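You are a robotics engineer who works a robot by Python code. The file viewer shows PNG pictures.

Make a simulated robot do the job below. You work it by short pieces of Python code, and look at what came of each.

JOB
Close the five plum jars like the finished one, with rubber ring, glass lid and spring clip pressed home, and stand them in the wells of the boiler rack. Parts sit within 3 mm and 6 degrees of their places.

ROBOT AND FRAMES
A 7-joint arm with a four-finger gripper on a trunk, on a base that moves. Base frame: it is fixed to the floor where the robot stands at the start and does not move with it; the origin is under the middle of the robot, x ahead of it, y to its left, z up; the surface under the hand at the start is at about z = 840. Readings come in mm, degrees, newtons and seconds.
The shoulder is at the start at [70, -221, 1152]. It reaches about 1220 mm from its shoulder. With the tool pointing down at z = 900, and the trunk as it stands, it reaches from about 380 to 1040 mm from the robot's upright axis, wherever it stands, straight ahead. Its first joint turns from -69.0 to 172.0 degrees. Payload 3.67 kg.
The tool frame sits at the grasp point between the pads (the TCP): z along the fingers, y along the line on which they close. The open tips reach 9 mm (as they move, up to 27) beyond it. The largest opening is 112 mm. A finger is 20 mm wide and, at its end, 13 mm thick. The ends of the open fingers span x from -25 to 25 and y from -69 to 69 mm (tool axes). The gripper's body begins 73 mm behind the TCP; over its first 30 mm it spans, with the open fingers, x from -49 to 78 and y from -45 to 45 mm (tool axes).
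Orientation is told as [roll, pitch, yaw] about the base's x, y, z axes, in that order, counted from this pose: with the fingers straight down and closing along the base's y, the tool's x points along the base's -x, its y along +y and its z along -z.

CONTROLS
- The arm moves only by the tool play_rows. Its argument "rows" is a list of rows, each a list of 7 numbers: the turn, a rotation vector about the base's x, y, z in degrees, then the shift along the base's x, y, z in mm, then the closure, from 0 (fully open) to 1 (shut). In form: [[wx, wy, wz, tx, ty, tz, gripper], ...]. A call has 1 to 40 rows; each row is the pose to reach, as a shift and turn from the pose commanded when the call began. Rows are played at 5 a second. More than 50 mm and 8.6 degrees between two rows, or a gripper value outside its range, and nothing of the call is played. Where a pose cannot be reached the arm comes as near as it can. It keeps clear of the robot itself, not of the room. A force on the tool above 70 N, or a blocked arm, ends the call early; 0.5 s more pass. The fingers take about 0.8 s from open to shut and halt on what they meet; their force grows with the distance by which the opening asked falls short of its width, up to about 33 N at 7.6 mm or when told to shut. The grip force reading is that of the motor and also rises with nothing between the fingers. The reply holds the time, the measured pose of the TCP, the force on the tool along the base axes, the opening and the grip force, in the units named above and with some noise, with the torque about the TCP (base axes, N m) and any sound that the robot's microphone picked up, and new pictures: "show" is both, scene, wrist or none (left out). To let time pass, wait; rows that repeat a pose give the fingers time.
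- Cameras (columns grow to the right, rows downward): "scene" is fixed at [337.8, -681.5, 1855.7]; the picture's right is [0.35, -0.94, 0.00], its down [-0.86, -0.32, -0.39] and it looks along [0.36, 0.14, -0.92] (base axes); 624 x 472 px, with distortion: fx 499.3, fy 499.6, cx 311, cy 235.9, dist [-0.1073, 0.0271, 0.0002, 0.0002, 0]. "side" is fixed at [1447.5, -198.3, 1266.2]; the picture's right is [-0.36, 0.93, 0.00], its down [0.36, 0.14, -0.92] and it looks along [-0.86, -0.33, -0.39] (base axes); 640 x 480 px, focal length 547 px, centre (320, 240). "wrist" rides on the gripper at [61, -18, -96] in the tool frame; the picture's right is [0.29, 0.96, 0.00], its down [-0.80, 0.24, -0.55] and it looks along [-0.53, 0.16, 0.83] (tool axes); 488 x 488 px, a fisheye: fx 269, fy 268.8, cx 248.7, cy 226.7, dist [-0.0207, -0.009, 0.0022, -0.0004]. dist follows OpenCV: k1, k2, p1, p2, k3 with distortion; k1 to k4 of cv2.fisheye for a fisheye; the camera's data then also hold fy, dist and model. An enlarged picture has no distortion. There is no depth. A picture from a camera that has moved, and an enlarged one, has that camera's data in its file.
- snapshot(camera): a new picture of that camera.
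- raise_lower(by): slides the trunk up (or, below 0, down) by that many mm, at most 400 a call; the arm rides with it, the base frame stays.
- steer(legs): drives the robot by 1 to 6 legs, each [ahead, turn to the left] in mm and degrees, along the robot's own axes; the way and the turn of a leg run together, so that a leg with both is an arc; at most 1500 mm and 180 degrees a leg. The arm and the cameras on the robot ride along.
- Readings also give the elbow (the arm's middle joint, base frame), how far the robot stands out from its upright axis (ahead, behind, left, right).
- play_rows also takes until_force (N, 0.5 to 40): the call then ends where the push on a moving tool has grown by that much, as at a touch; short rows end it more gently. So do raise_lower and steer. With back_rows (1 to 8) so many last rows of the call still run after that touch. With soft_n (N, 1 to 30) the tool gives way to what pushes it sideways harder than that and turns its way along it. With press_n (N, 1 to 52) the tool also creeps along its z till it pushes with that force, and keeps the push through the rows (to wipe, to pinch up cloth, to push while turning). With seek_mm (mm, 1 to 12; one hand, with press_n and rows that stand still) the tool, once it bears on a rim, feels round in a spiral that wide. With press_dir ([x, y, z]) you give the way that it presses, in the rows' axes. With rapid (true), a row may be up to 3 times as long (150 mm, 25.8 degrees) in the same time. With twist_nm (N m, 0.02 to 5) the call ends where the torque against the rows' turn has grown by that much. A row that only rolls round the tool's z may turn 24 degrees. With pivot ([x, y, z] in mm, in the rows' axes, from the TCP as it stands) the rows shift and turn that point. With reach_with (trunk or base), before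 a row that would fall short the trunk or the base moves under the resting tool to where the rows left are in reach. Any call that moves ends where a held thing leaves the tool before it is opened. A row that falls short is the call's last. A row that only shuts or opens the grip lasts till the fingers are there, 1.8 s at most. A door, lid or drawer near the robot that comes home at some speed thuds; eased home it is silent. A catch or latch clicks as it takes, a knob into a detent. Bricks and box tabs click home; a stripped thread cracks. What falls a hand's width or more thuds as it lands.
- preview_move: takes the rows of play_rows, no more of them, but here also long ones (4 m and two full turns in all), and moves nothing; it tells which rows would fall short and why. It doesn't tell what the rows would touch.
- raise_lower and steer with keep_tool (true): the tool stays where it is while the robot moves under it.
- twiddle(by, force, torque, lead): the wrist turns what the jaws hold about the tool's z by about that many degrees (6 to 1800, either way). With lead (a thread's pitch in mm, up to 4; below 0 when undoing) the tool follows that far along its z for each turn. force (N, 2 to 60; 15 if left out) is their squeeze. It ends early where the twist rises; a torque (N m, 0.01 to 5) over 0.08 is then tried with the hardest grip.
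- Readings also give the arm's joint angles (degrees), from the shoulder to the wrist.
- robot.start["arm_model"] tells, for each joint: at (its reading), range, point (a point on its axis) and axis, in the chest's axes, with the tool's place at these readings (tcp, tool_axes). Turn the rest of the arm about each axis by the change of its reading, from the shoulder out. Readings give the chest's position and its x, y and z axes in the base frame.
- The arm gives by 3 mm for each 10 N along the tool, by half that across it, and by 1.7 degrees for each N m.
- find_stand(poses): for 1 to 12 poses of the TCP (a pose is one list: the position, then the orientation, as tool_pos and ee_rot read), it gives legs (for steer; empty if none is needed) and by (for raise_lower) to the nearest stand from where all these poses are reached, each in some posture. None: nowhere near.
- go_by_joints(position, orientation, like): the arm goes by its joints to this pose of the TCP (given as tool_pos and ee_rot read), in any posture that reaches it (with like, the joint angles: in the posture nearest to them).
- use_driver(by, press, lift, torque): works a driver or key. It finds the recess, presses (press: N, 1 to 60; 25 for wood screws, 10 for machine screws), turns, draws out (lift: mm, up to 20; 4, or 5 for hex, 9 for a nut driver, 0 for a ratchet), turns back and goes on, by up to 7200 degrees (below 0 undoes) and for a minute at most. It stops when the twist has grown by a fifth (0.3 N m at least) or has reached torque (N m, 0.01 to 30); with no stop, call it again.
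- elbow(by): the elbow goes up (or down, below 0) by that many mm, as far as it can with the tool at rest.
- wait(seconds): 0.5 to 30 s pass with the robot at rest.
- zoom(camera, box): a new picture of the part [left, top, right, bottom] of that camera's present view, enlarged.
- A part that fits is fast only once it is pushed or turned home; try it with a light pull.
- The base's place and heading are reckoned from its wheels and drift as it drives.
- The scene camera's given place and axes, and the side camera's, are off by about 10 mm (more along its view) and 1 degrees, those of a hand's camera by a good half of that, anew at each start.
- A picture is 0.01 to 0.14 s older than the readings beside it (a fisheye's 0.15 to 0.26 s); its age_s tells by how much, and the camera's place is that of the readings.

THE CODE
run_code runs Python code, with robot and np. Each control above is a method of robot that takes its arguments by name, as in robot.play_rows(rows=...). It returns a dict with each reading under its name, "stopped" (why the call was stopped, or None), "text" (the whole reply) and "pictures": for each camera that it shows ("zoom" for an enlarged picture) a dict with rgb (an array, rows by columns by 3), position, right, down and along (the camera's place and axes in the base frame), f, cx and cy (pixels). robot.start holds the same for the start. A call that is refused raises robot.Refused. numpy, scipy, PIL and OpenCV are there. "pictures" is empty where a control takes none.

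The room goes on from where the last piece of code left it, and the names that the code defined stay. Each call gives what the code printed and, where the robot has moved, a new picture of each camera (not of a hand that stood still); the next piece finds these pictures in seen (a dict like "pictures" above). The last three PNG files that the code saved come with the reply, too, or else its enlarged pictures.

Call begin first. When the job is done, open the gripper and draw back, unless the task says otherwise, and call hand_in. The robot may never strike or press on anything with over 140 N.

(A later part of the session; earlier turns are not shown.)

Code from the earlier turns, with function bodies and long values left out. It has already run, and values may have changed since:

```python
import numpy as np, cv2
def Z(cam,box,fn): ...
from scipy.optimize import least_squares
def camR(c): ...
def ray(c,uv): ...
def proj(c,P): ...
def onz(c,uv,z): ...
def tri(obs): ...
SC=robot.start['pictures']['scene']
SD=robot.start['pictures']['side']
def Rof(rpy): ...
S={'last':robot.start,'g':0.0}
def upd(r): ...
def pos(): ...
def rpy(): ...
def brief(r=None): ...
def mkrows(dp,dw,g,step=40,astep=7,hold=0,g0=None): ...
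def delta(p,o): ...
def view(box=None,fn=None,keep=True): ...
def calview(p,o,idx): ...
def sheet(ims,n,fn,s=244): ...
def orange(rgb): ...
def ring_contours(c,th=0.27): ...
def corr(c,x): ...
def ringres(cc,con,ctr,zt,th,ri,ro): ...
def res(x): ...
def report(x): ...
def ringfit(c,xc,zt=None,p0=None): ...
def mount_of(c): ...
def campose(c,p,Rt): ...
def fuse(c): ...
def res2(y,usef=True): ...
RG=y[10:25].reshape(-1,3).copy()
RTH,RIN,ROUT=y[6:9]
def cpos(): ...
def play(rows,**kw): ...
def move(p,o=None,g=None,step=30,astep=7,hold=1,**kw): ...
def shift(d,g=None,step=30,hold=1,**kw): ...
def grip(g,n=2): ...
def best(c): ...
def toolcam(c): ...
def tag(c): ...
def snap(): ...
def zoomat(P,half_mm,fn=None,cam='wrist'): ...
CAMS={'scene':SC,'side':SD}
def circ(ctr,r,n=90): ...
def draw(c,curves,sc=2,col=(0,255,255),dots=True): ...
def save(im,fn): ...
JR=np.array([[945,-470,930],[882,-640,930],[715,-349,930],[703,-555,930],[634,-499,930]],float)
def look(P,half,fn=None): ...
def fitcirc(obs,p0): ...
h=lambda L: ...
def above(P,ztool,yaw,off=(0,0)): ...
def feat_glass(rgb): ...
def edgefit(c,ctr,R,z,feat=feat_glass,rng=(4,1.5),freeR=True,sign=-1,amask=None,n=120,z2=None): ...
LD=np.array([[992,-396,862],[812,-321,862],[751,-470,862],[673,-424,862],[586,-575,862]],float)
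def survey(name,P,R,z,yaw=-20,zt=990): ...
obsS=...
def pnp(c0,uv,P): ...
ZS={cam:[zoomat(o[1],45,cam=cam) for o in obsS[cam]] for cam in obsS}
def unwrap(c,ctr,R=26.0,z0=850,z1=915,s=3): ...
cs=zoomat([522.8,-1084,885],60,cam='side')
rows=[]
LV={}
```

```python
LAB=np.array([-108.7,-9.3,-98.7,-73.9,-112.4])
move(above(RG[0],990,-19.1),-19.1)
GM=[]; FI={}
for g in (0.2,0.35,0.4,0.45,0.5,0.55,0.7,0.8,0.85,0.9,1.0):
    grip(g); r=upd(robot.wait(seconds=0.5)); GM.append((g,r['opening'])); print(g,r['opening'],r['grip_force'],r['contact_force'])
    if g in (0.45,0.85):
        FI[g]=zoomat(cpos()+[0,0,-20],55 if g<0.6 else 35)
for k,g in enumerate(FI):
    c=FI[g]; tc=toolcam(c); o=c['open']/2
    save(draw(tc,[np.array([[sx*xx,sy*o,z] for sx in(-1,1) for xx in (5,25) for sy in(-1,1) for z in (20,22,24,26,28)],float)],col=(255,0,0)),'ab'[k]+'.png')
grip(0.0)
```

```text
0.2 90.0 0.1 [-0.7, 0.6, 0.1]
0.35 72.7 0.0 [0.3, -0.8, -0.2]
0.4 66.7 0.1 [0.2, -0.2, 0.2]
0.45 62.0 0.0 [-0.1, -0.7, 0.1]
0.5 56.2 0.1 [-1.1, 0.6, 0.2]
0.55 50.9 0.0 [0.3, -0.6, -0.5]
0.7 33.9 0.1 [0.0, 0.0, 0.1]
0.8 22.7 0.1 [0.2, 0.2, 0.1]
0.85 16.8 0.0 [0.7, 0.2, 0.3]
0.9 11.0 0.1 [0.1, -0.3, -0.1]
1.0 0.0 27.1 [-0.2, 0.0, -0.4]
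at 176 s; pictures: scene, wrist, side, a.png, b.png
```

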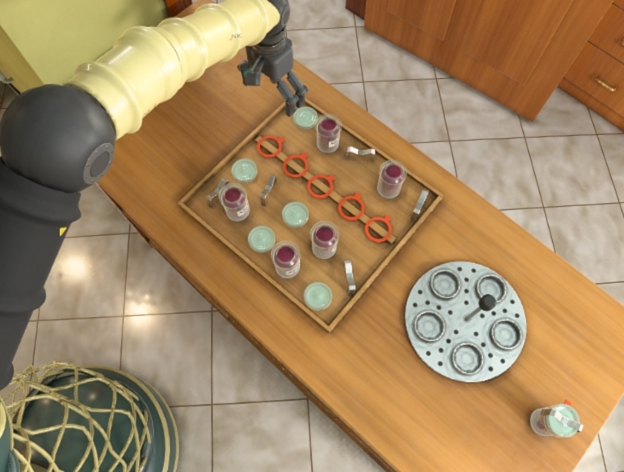

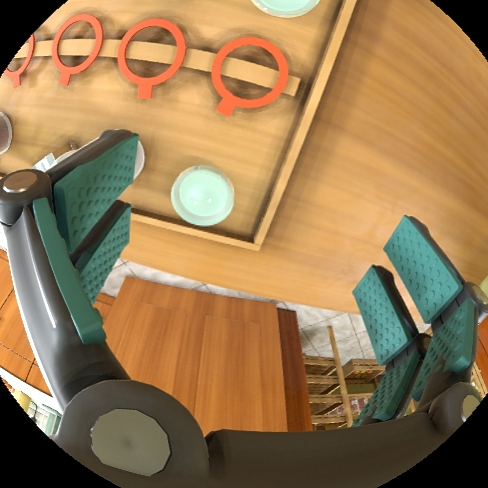

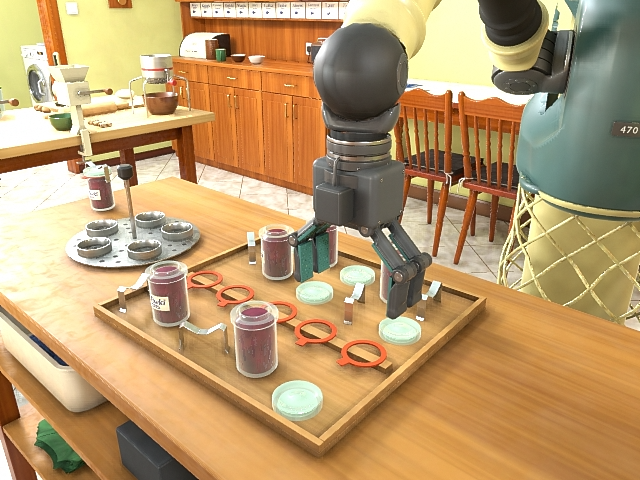

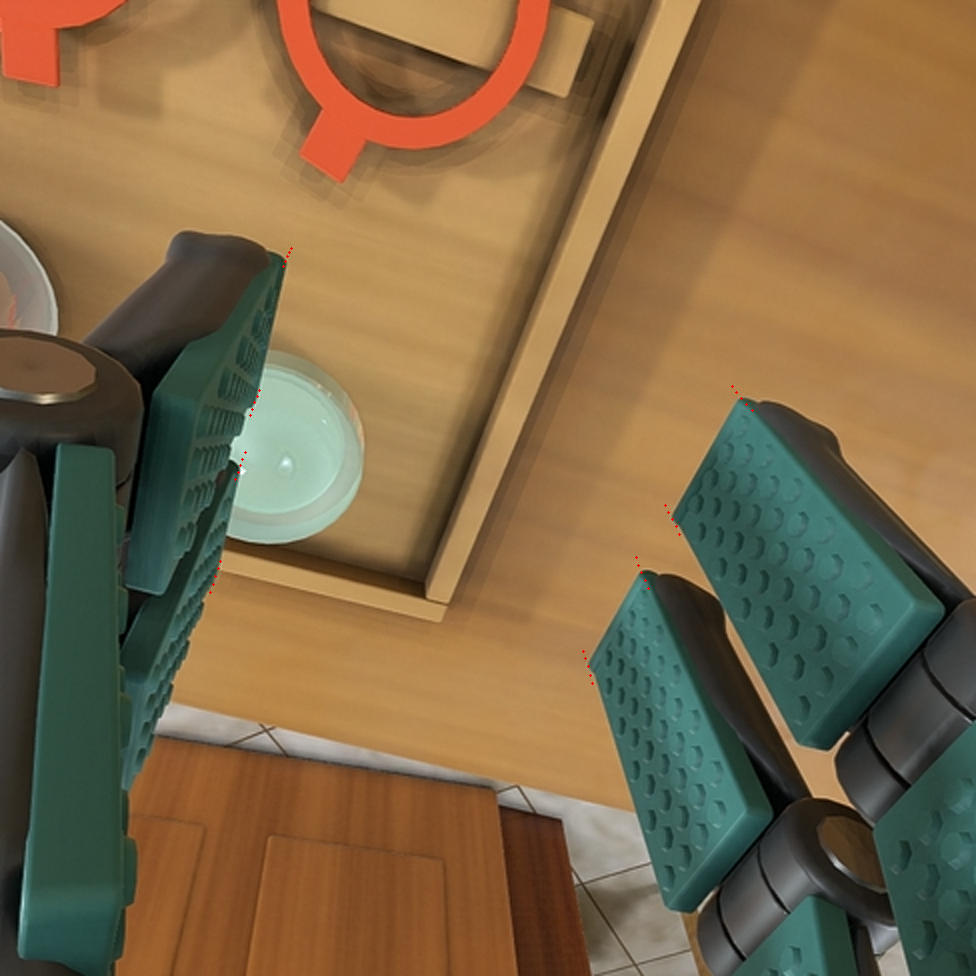

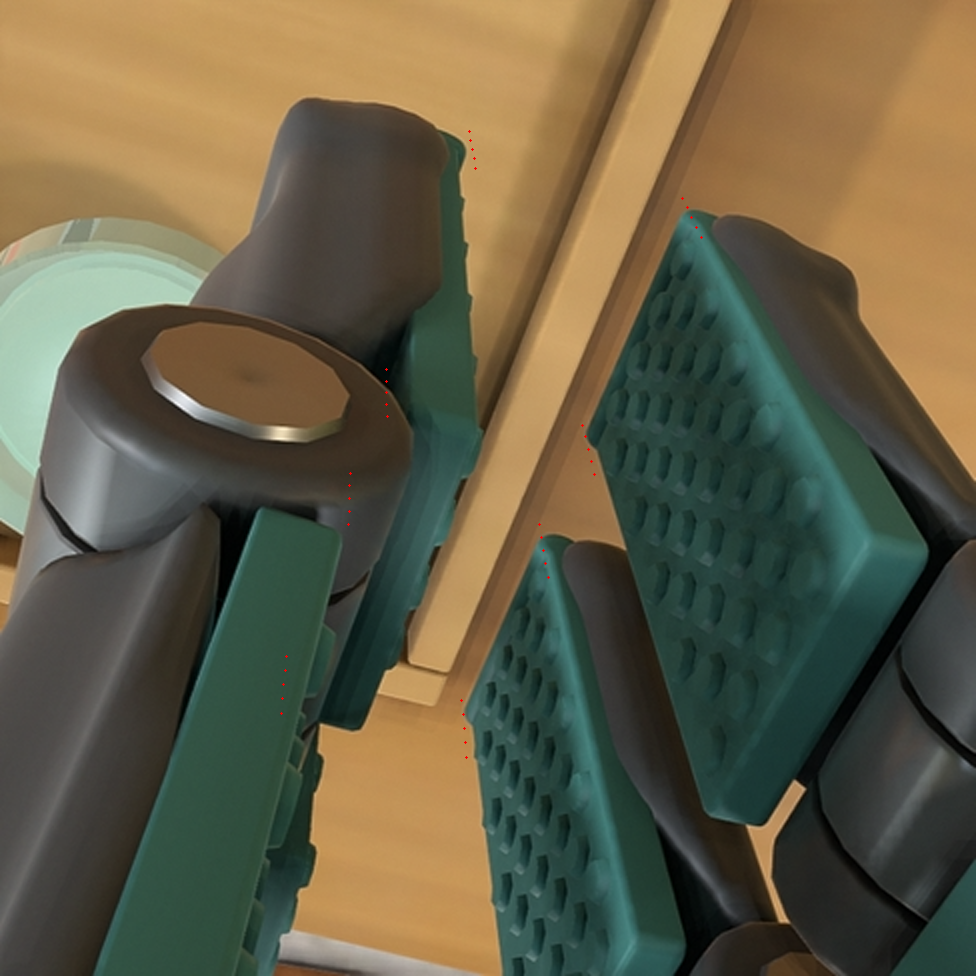

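```python
def gop(o): return float(np.clip(1-o/112.3,0,1))
def ringpose(c,p0,up=1,tilt=False,fixz=None,th=0.27):
    """fit ring (top-face centre) in the frame of camera c; up=+1 world, -1 tool frame"""
    o=cv2.GaussianBlur(orange(c['rgb']),(0,0),0.8); o2=cv2.resize(o,None,fx=2,fy=2)
    rgb=cv2.resize(c['rgb'],None,fx=2,fy=2).astype(int)
    m=((o2>th)&(rgb[...,1]>rgb[...,2]-3)&(rgb[...,0]>70)).astype(np.uint8); m=cv2.morphologyEx(m,cv2.MORPH_OPEN,np.ones((5,5),np.uint8))
    cs,_=cv2.findContours(m,cv2.RETR_LIST,cv2.CHAIN_APPROX_NONE)
    pts=np.vstack([cc[::6,0] for cc in cs if len(cc)>100]); pts=pts[(pts.min(1)>3)&(pts[:,0]<m.shape[1]-4)&(pts[:,1]<m.shape[0]-4)]
    pts=(pts+0.5)/2-0.5; D=ray(c,pts); C=np.array(c['position'])
    def geo(p,D):
        n=np.array([p[3],p[4],1.0])*[1,1,up]; n/=np.linalg.norm(n); out=[]
        for t in (0,RTH):
            q=p[:3]-t*n; X=C+D*(((q-C)@n)/(D@n))[:,None]; out.append(X-q)
        return out
    def rs(p,D):
        a,b=[np.linalg.norm(v,axis=1) for v in geo(p,D)]
        ri=np.maximum(a,b)-RIN; ro=np.minimum(a,b)-ROUT
        return np.where(abs(ri)<abs(ro),ri,ro)
    p=np.r_[p0,0,0].astype(float)
    if fixz is not None: p[2]=fixz
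    keep=np.linalg.norm(geo(p,D)[0],axis=1)<35; Dk=D[keep]
    free=[0,1]+([] if fixz is not None else [2])+([3,4] if tilt else [])
    for fs,fr in ((2,[0,1]),(0.7,free),(0.2,free)):
        def f(v):
            q=p.copy(); q[fr]=v; return rs(q,Dk)
        s=least_squares(f,p[fr],loss='cauchy',f_scale=fs); p[fr]=s.x
    yy,xx=np.nonzero(m[::2,::2]); X=geo(p,ray(c,np.c_[xx,yy]))[0]; r=np.linalg.norm(X,axis=1)
    sel=(r>32)&(r<39); ang=np.nan
    if sel.sum()>30:
        a=np.arctan2(X[sel,1],X[sel,0]); m0=np.arctan2(np.median(np.sin(a)),np.median(np.cos(a)))
        d=(a-m0+np.pi)%(2*np.pi)-np.pi; ang=np.degrees(m0+d[abs(d)<0.35].mean())
    return p[:3],ang,np.degrees(p[3:5]),np.mean(abs(s.fun)<0.4)
SY=-19.1
def ring_hover(i):
    move(above(RG[i],975,SY),SY,g=gop(90)); c=look(RG[i],48)
    p,a,_,q=ringpose(c,RG[i]); print('top',p,a,q); 
    p,a,_,q=ringpose(c,RG[i],fixz=859.5); RG[i]=p
    move([p[0],p[1],975],SY); move([p[0],p[1],905],SY,g=gop(64),step=20); c=look(RG[i],52)
    p2,a2,_,q=ringpose(c,RG[i]); print('near',p2,a2,q)
    p2,a2,_,q=ringpose(c,RG[i],fixz=859.5); print('near z fixed',p2,a2,q)
    pt=ringpose(toolcam(c),[0,0,45.5],up=-1); print('tool',pt)
    return c,p,p2,a
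c,p,p2,a=ring_hover(0); brief()
save(draw(c,[circ(p2,ROUT),circ(p2,RIN)]),'a.png')
```

```text
top [ 887.29 -348.41  859.26] -34.85517921246742 0.9717223650385605
near [ 886.08 -347.51  858.72] -35.187442705988836 0.8838383838383839
near z fixed [ 885.79 -347.54  859.5 ] -35.26953210242741 0.8787878787878788
tool (array([ 0.39,  0.3 , 46.94]), np.float64(-163.93397038731203), array([0., 0.]), np.float64(0.8883248730964467))
t 180.6 pos [886.6, -348.7, 906.3] rot [0.2, 0.0, -19.0] F [-0.4, 0.1, 0.1] T [-0.02, 0.01, 0.0] open 63.9 gf 0.0 stop None
at 181 s; pictures: scene, wrist, side, a.png
```

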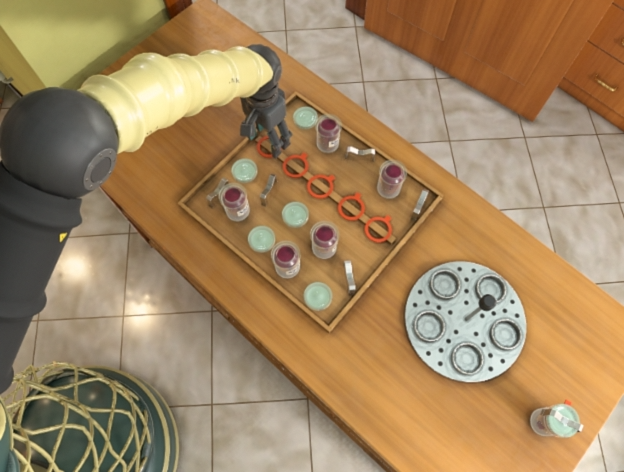

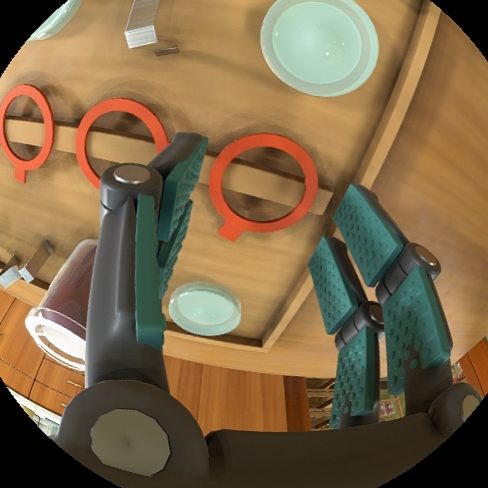

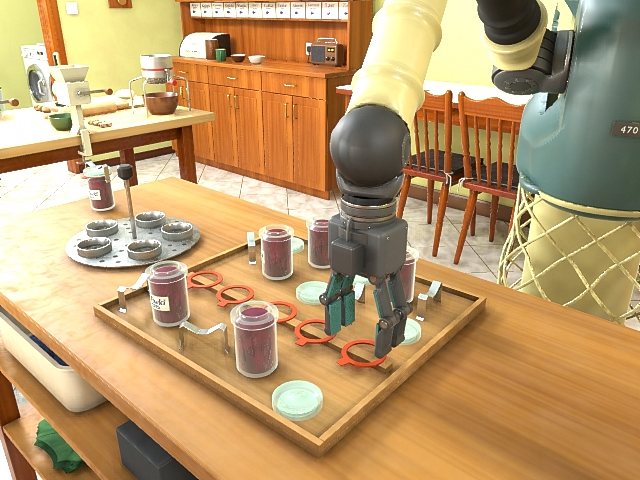

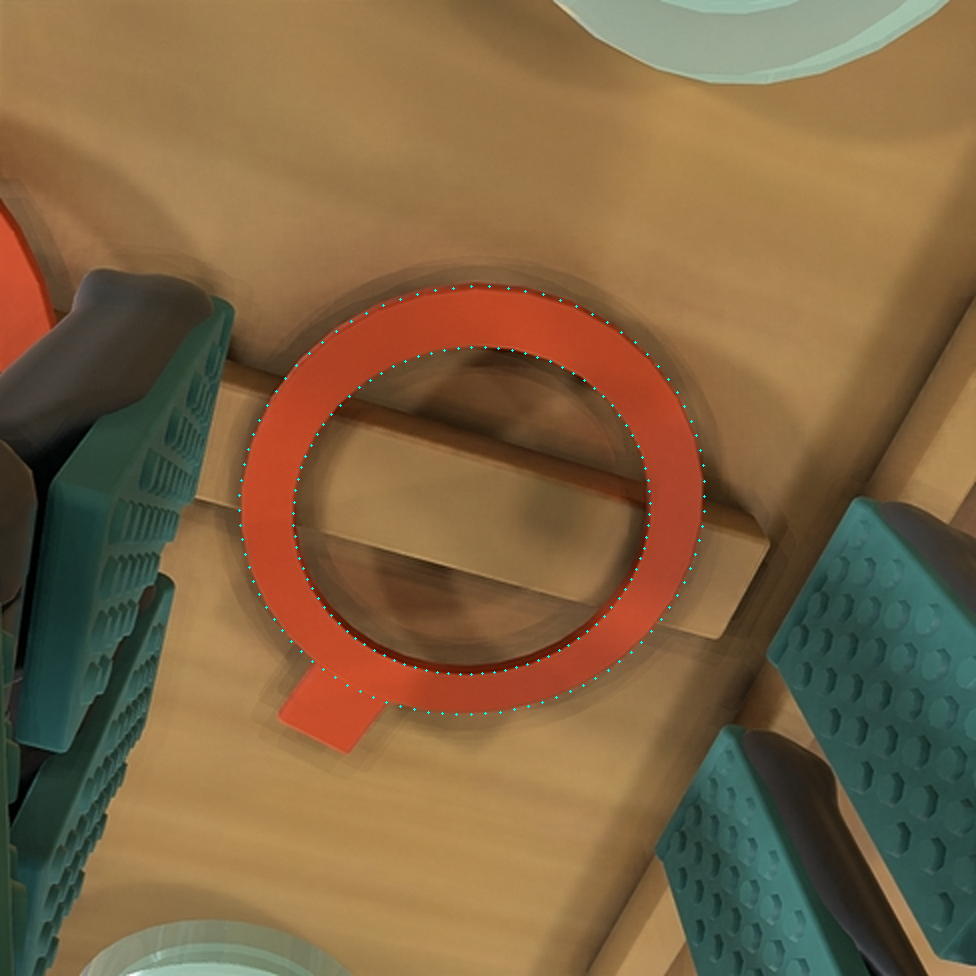

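```python
E=onz(c,h([(976,290),(872,487),(768,541),(719,637),(330,527)]),861); print((E-p2)@Rof([0,0,SY]))
E=onz(c,h([(768,541),(719,637),(330,527)]),857.3); print((E-p2)@Rof([0,0,SY]))
shift([0,0,-18],step=10)
r=shift([0,0,-10],step=1,hold=0,until_force=2.5); print(r['text'])
c=look(RG[0],52); print(ringpose(toolcam(c),[0,0,21.5],up=-1)); brief()
save(draw(c,[]),'a.png'); zoomat(RG[0],55,'b.png',cam='side')
```

```text
[[ 43.54  43.15  -1.5 ]
 [ 19.74  44.29  -1.5 ]
 [  9.53  35.67  -1.5 ]
 [ -4.91  36.06  -1.5 ]
 [ -4.75 -16.82  -1.5 ]]
[[  8.2   37.49   2.2 ]
 [ -6.67  37.89   2.2 ]
 [ -6.51 -16.55   2.2 ]]
STOPPED: stopped in row 9: the force on the tool changed by as much as was asked; the commanded pose now lies on the row's line, as far along as the tool got
t: 183.8
tool_pos: [887.9, -348.7, 881.6]
ee_rot: [0.1, 0.0, -19.0]
contact_force: [-0.3, 0.4, 0.8]
torque: [-0.03, 0.02, -0.02]
opening: 63.9
grip_force: 0.2
joint angles: [123.8, 11.7, 0.8, 76.9, -9.6, -46.7, 16.4]
elbow: [515.5, -326.0, 1405.7]
joints allow a turn about the tool's z of: [190.0, -220.0]
trunk travel left (down, up): [-601.0, 239.0]
robot x, y, heading: [-0.3, -1.1, 0.1]
stands out: [944.0, 280.0, 300.0, 407.0]
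chest position: [-0.1, -0.9, 1153.6]
chest axes: [[1.0, 0.0, -0.0001], [0.0, 1.0, 0.0003], [0.0001, -0.0003, 1.0]]
stopped in row 9: the force on the tool changed by as much as was asked; the commanded pose now lies on the row's line, as far along as the tool got
(array([ 1.68,  0.64, 23.44]), np.float64(-163.8240661910214), array([0., 0.]), np.float64(0.8042959427207638))
t 184.4 pos [887.3, -350.0, 880.8] rot [0.1, 0.0, -19.0] F [0.7, 0.5, 0.6] T [0.0, 0.0, -0.01] open 63.9 gf 0.1 stop None
at 184 s; pictures: scene, wrist, side, a.png, b.png
```

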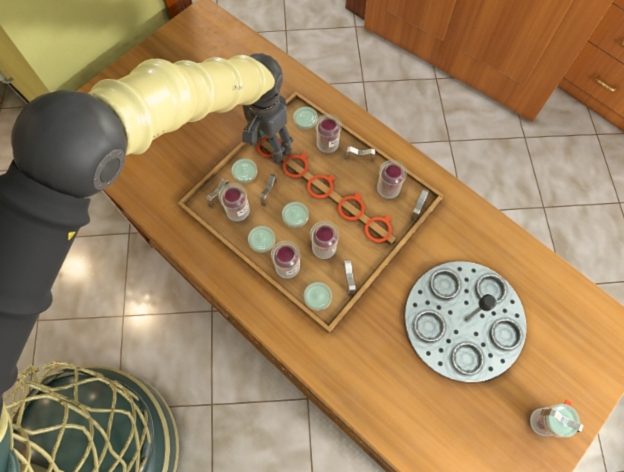

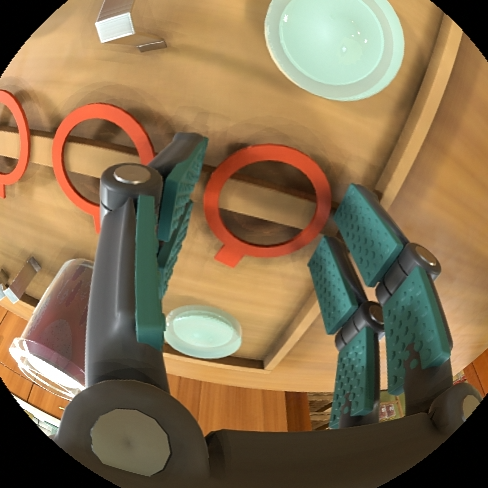

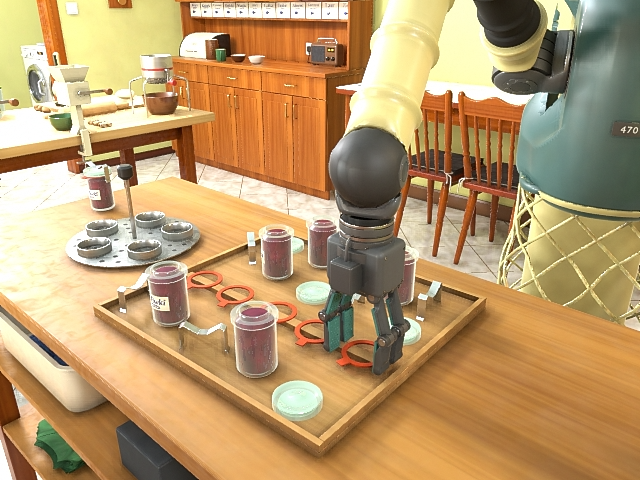

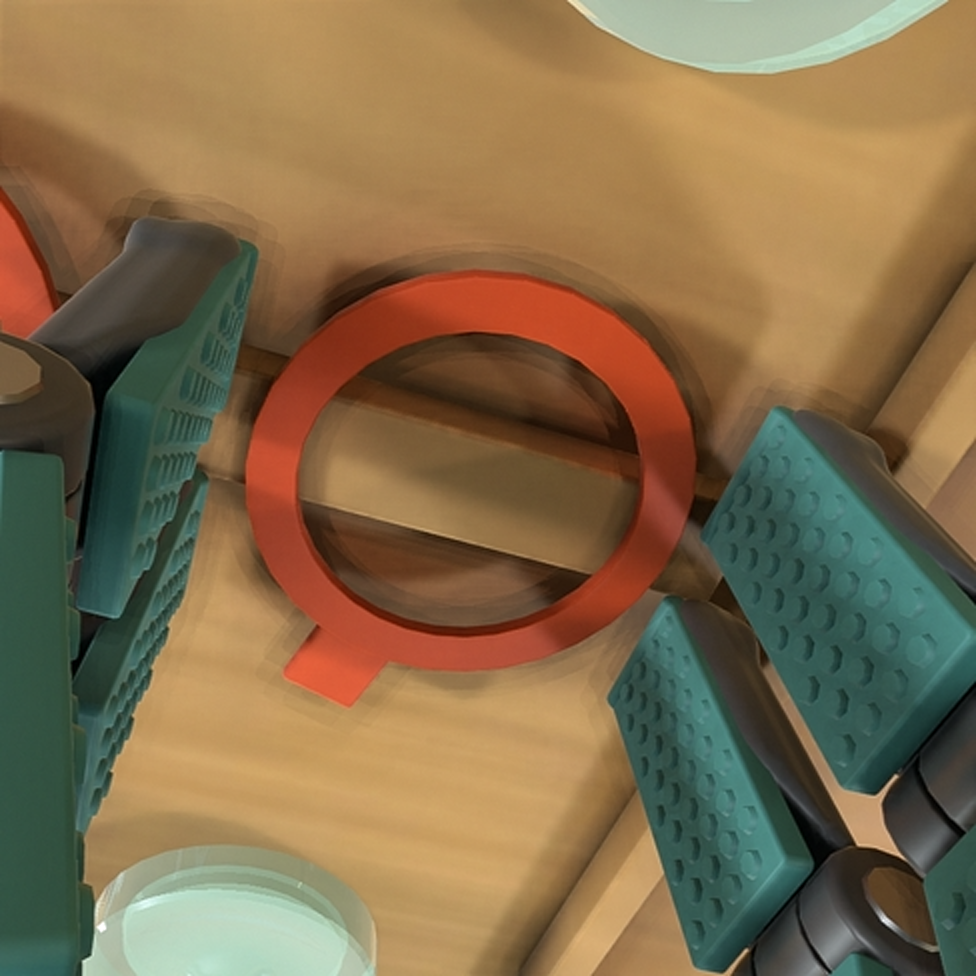

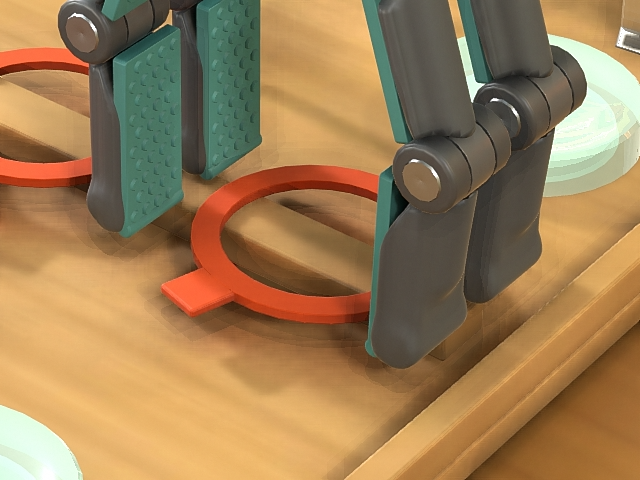

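```python
def Fmean(s=0.6):
    r=upd(robot.wait(seconds=s)); return np.array(r.get('mean force',r['contact_force']))
print(S['last'].keys())
u=Rof([0,0,SY])
shift(u@np.array([1.3,0.5,0]))
for k in range(5):
    shift([0,0,-0.6]); F=Fmean(); c=zoomat(RG[0],52); print(F,S['last']['torque'],pos(),ringpose(toolcam(c),[0,0,22],up=-1)[0])
    if F[2]>3: break
save(draw(c,[]),'a.png'); cs=zoomat(RG[0],55,'b.png',cam='side')
```

```text
dict_keys(['stopped', 'text', 't', 'tool_pos', 'ee_rot', 'contact_force', 'mean force', 'torque', 'opening', 'grip_force', 'joint angles', 'elbow', 'trunk travel left (down, up)', 'robot x, y, heading', 'stands out', 'chest position', 'chest axes', 'pictures'])
[ 0.64 -0.95  2.75] [-0.17, 0.02, 0.05] [ 886.7 -348.9  881. ] [-0.44  0.39 23.27]
[ 0.53 -0.58  2.87] [-0.12, 0.07, 0.03] [ 886.7 -348.9  881. ] [-0.49  0.36 23.3 ]
[ 0.3  -0.8   5.02] [-0.07, 0.03, 0.0] [ 884.9 -347.9  881.8] [-0.45  0.03 23.29]
at 188 s; pictures: scene, wrist, side, a.png, b.png
```

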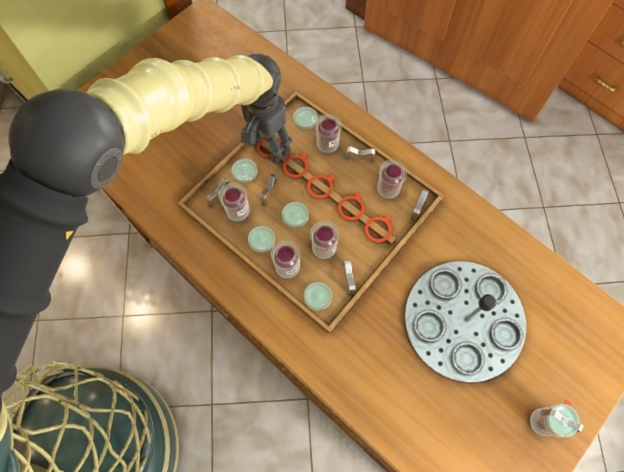

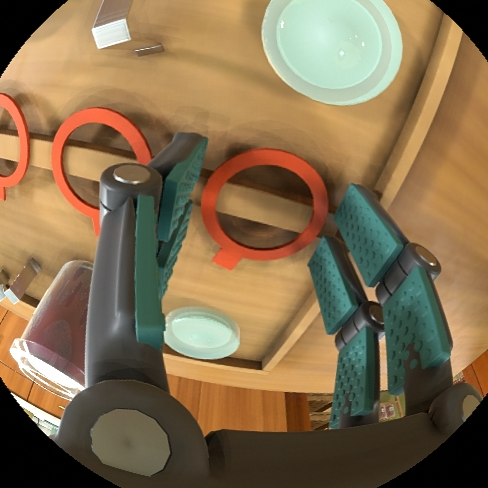

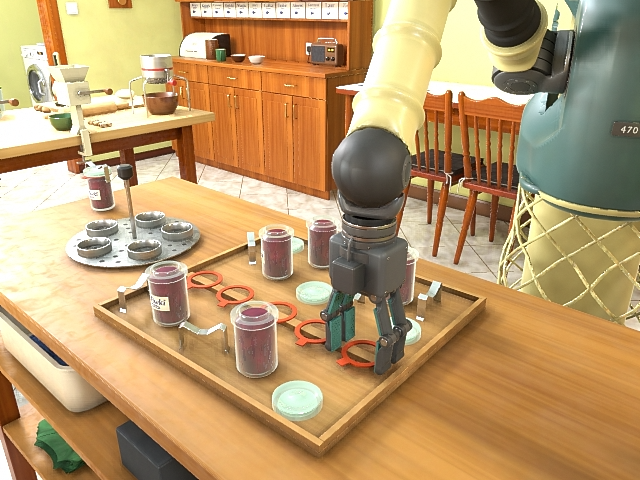

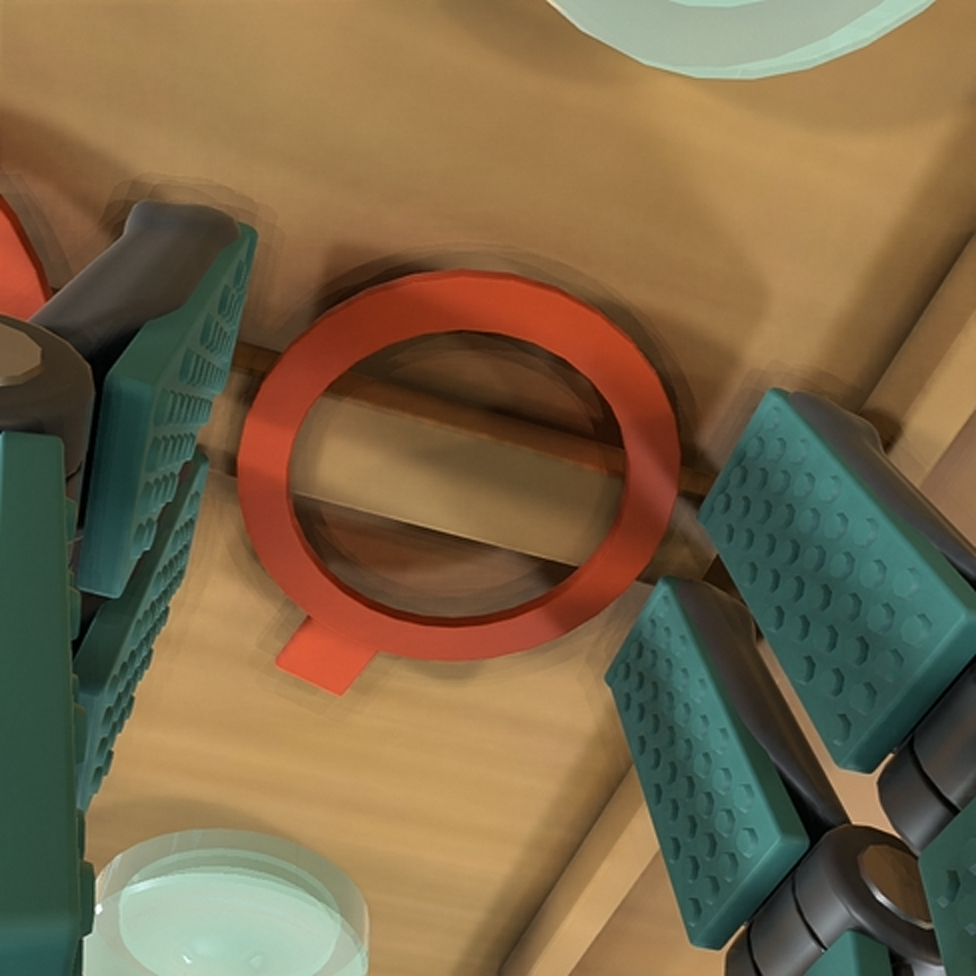

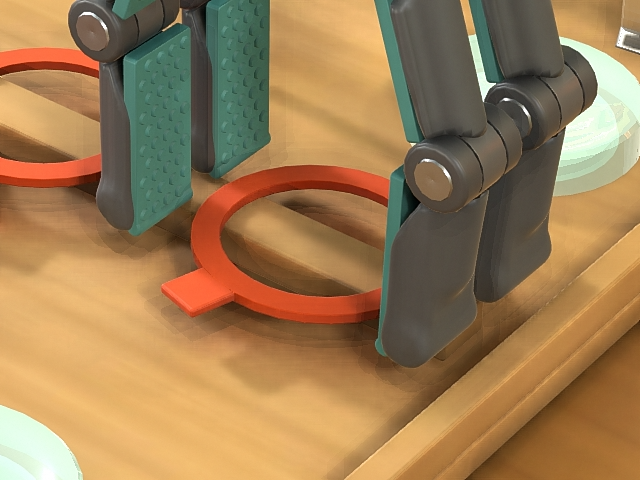

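```python
r=play([[0,0,0,0,0,0.5,gop(60)],[0,0,0,0,0,0.9,gop(56)],[0,0,0,0,0,1,gop(53)],[0,0,0,0,0,1,gop(53)],[0,0,0,0,0,1,gop(53)]]); brief()
c=look(RG[0],52); print(ringpose(toolcam(c),[0,0,23],up=-1,tilt=True))
shift([0,0,15],step=5); c=look(cpos()-[0,0,23],52); brief(); print(ringpose(toolcam(c),[0,0,23],up=-1,tilt=True))
save(draw(c,[]),'a.png'); cs=zoomat(cpos()-[0,0,23],55,'b.png',cam='side')
```

```text
t 190.1 pos [886.6, -346.1, 884.9] rot [-0.2, -0.2, -19.0] F [0.2, 1.1, 8.2] T [-0.11, 0.05, -0.01] open 52.4 gf 2.4 stop None
(array([-0.6 , -0.61, 26.73]), np.float64(-163.57511975085134), array([-0.13,  0.34]), np.float64(0.6642335766423357))
STOPPED: stopped in row 3: the held thing left the tool; the commanded pose is now the measured one
t 192.2 pos [885.7, -347.9, 889.4] rot [-0.1, 0.0, -19.0] F [0.5, -0.6, -0.6] T [0.03, -0.02, 0.01] open 52.4 gf 0.1 stop None
(array([-0.75,  0.04, 29.73]), np.float64(-163.67647124828318), array([-0.1 ,  0.19]), np.float64(0.6939759036144578))
at 192 s; pictures: scene, wrist, side, a.png, b.png
```

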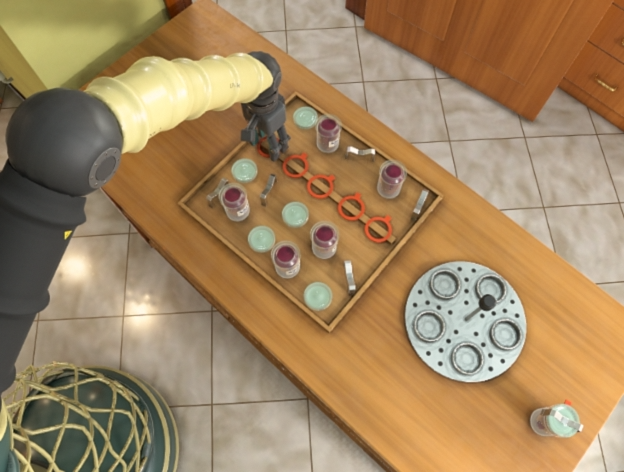

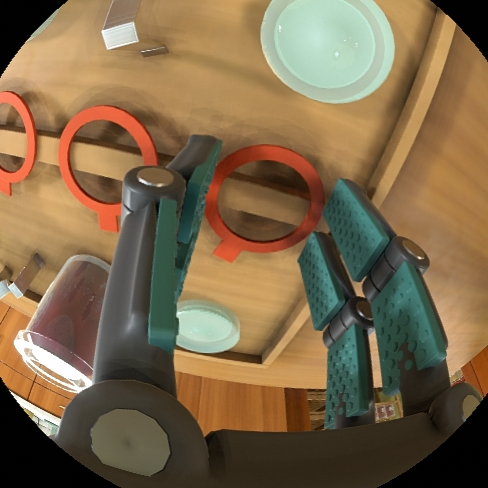

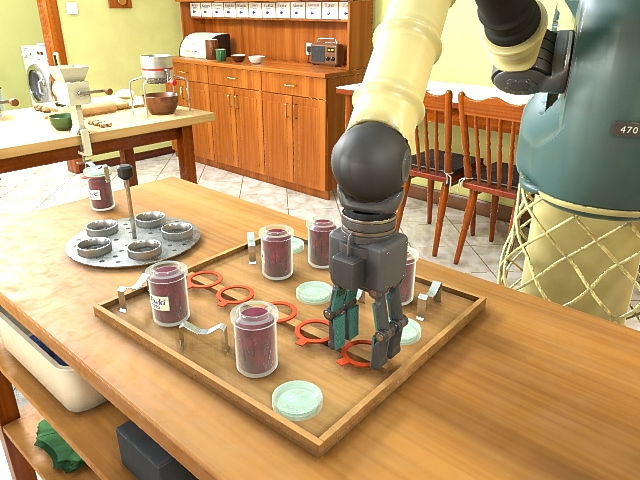

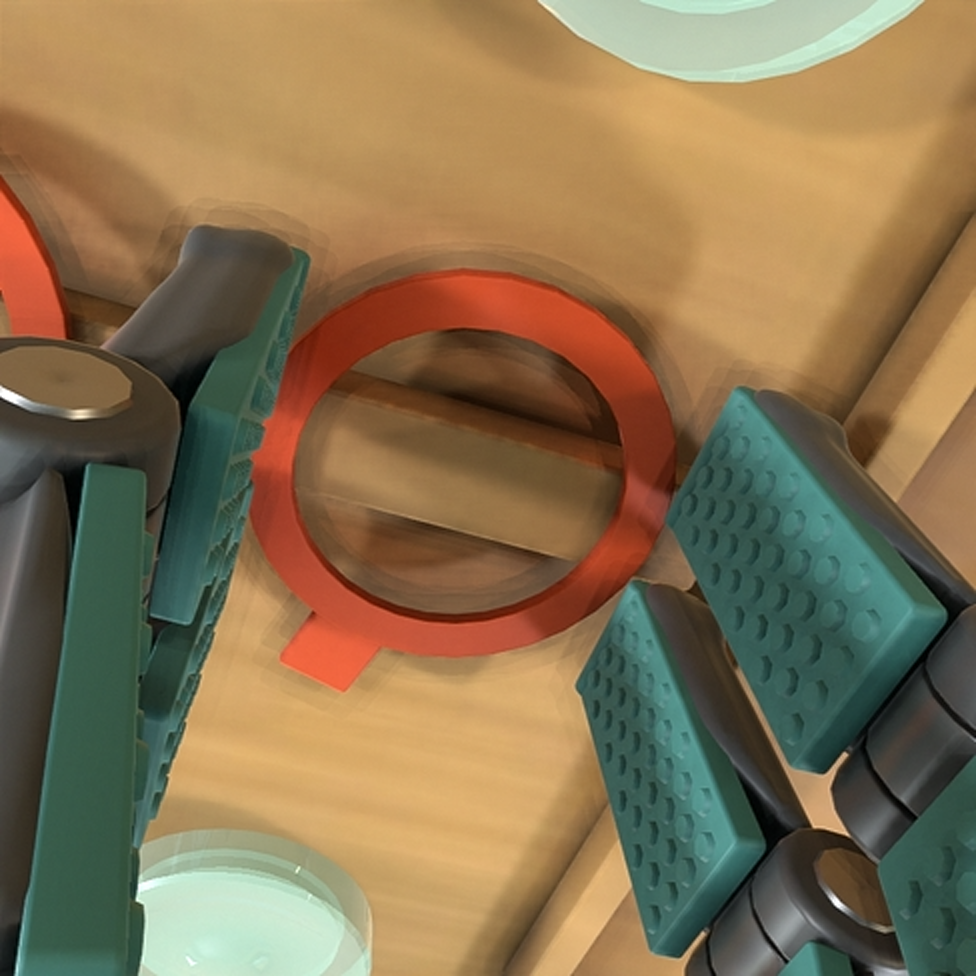

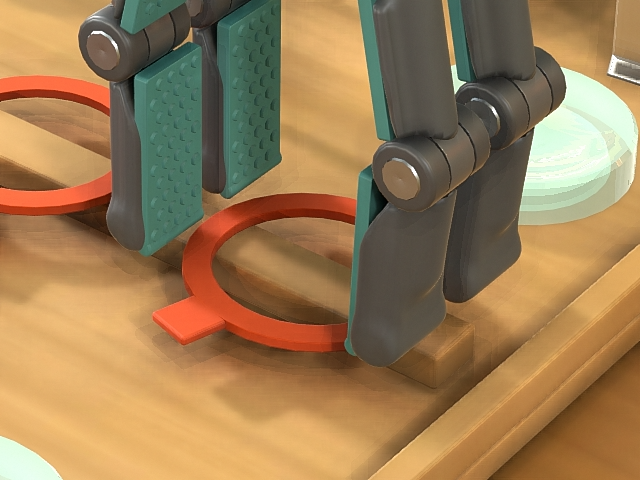

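```python
shift([0,0,60],g=gop(60)); 
TAB=np.zeros(5)
def tablen(c,p,a):
    m=orange(c['rgb'])>0.27; yy,xx=np.nonzero(m); X=(onz(c,np.c_[xx,yy],p[2])-p)[:,:2]
    u=np.array([np.cos(np.radians(a)),np.sin(np.radians(a))]); s=X@u; t=X@[-u[1],u[0]]
    k=(abs(t)<9)&(s>32)&(s<46); return np.percentile(s[k],99.5),np.percentile(t[k],[1,99])
ims=[]
for i in range(5):
    move(above(RG[i],985,SY),SY,g=gop(78)); c=look(RG[i],48)
    p,a,_,q=ringpose(c,RG[i],fixz=859.5); print(i,p,p-RG[i],round(a,1),round(q,2),tablen(c,p,a)); RG[i]=p; TAB[i]=a
def ortho(c,ctr,half,z,s=3):
    g=np.arange(-half,half,1/s); X,Y=np.meshgrid(g,g)
    P=np.stack([ctr[0]-Y,ctr[1]-X,np.full_like(X,z)],-1); uv=proj(c,P.reshape(-1,3)).reshape(*X.shape,2).astype(np.float32)
    im=cv2.remap(c['rgb'],uv[...,0],uv[...,1],cv2.INTER_LINEAR)
    return im,(lambda Q:np.c_[(ctr[1]-np.array(Q)[:,1]+half)*s,(ctr[0]-np.array(Q)[:,0]+half)*s])
def foot(tcp,yaw,op,th=13):
    Rt=Rof([0,0,yaw]); out=[]
    for sx in (-1,1):
        for sy in (-1,1):
            q=np.array([[5,op/2,0],[25,op/2,0],[25,op/2+th,0],[5,op/2+th,0]])*[sx,sy,1]; out.append(q@Rt.T+tcp)
    return out
def ringgrasp(i,xo):
    yaw=TAB[i]+90; return RG[i]-Rof([0,0,yaw])@np.array([xo,6.2,0]),yaw
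move([620,-300,1080],-20); upd(robot.wait(seconds=0.5))
csc=zoomat([800,-490,860],290,cam='scene'); im,f=ortho(csc,[800,-490],260,857,s=2)
XO=[-15,-15,15,15,15]
for i in range(5):
    t,yaw=ringgrasp(i,XO[i])
    for q in foot(t,yaw,76): cv2.polylines(im,[f(q).astype(np.int32)],True,(0,0,255) if i%2 else (0,255,0),1)
save(im,'a.png')
```

```text
0 [ 886.76 -348.56  859.5 ] [-0.54 -0.14  0.  ] -34.8 0.97 (np.float64(39.62839473520842), array([-5.99,  5.82]))
1 [ 859.52 -424.57  859.5 ] [-0.3   0.36 -0.02] -12.8 0.96 (np.float64(39.604855353560005), array([-5.96,  5.8 ]))
2 [ 831.95 -496.    859.5 ] [-0.34 -0.57 -0.19] -28.8 0.96 (np.float64(39.699232579865836), array([-5.97,  5.86]))
3 [ 807.91 -578.88  859.5 ] [-0.23 -1.15 -0.22] -4.9 0.96 (np.float64(39.57366871078902), array([-5.92,  5.87]))
4 [ 781.1  -650.86  859.5 ] [-0.57 -2.04  0.05] -18.8 0.97 (np.float64(39.63930028761128), array([-6.  ,  5.82]))
at 207 s; pictures: scene, wrist, side, a.png
```

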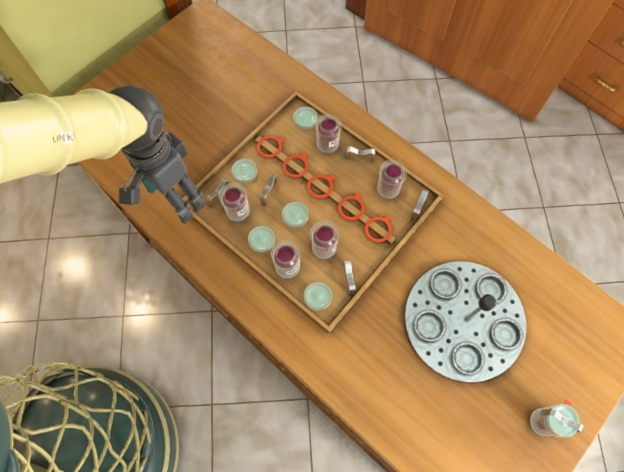

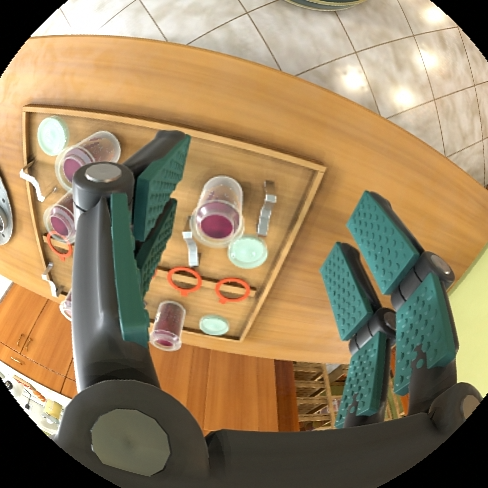

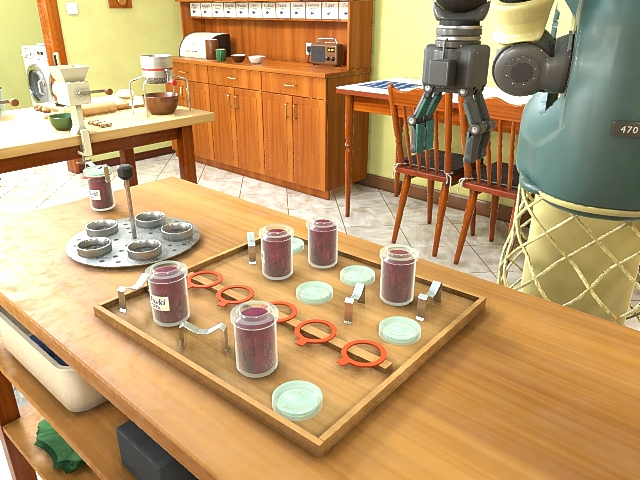

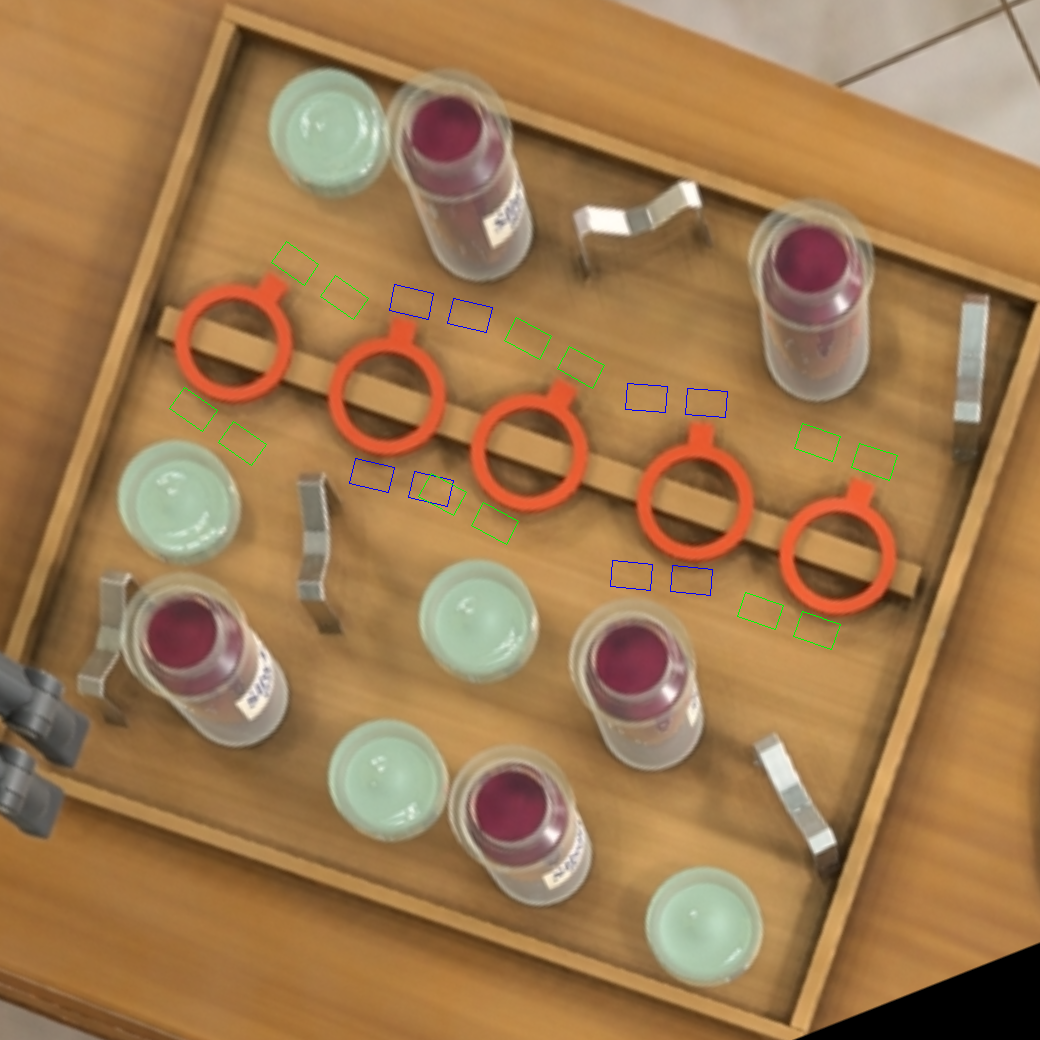

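```python
XO=[-15,15,15,15,15]; YO=5.4
def ringgrasp(i,xo):
    yaw=TAB[i]+90; return RG[i]-Rof([0,0,yaw])@np.array([xo,YO,0]),yaw
def ring_down(i):
    t,yaw=ringgrasp(i,XO[i]); Rt=Rof([0,0,yaw])
    move([t[0],t[1],995],yaw,g=gop(76)); move([t[0],t[1],900],yaw,step=20)
    c=look(RG[i],55); p,a,_,q=ringpose(toolcam(c),[XO[i],YO,41],up=-1); print('hover',p,a,q)
    e=np.array([p[0]-XO[i],p[1]-YO,0]); assert np.linalg.norm(e)<4
    d=Rt@e; shift([d[0],d[1],-(p[2]-26)],step=8)
    r=shift([0,0,-6],step=2,until_force=3)
    c=look(RG[i],55); p,a,_,q=ringpose(toolcam(c),[XO[i],YO,20],up=-1); print('down',p,a,q); brief()
    return c,p
c,p=ring_down(0)
save(draw(c,[]),'a.png'); cs=zoomat(RG[0],60,'b.png',cam='side')
```

```text
hover [-13.79   4.22  41.63] -88.7973523332657 0.9624277456647399
down [-15.32   6.42  20.16] -88.55685642617549 0.9442724458204335
t 215.1 pos [882.8, -364.6, 878.5] rot [0.0, -0.4, 55.2] F [0.3, -1.2, -0.2] T [0.02, -0.03, -0.02] open 75.4 gf 0.1 stop None
at 215 s; pictures: scene, wrist, side, a.png, b.png
```

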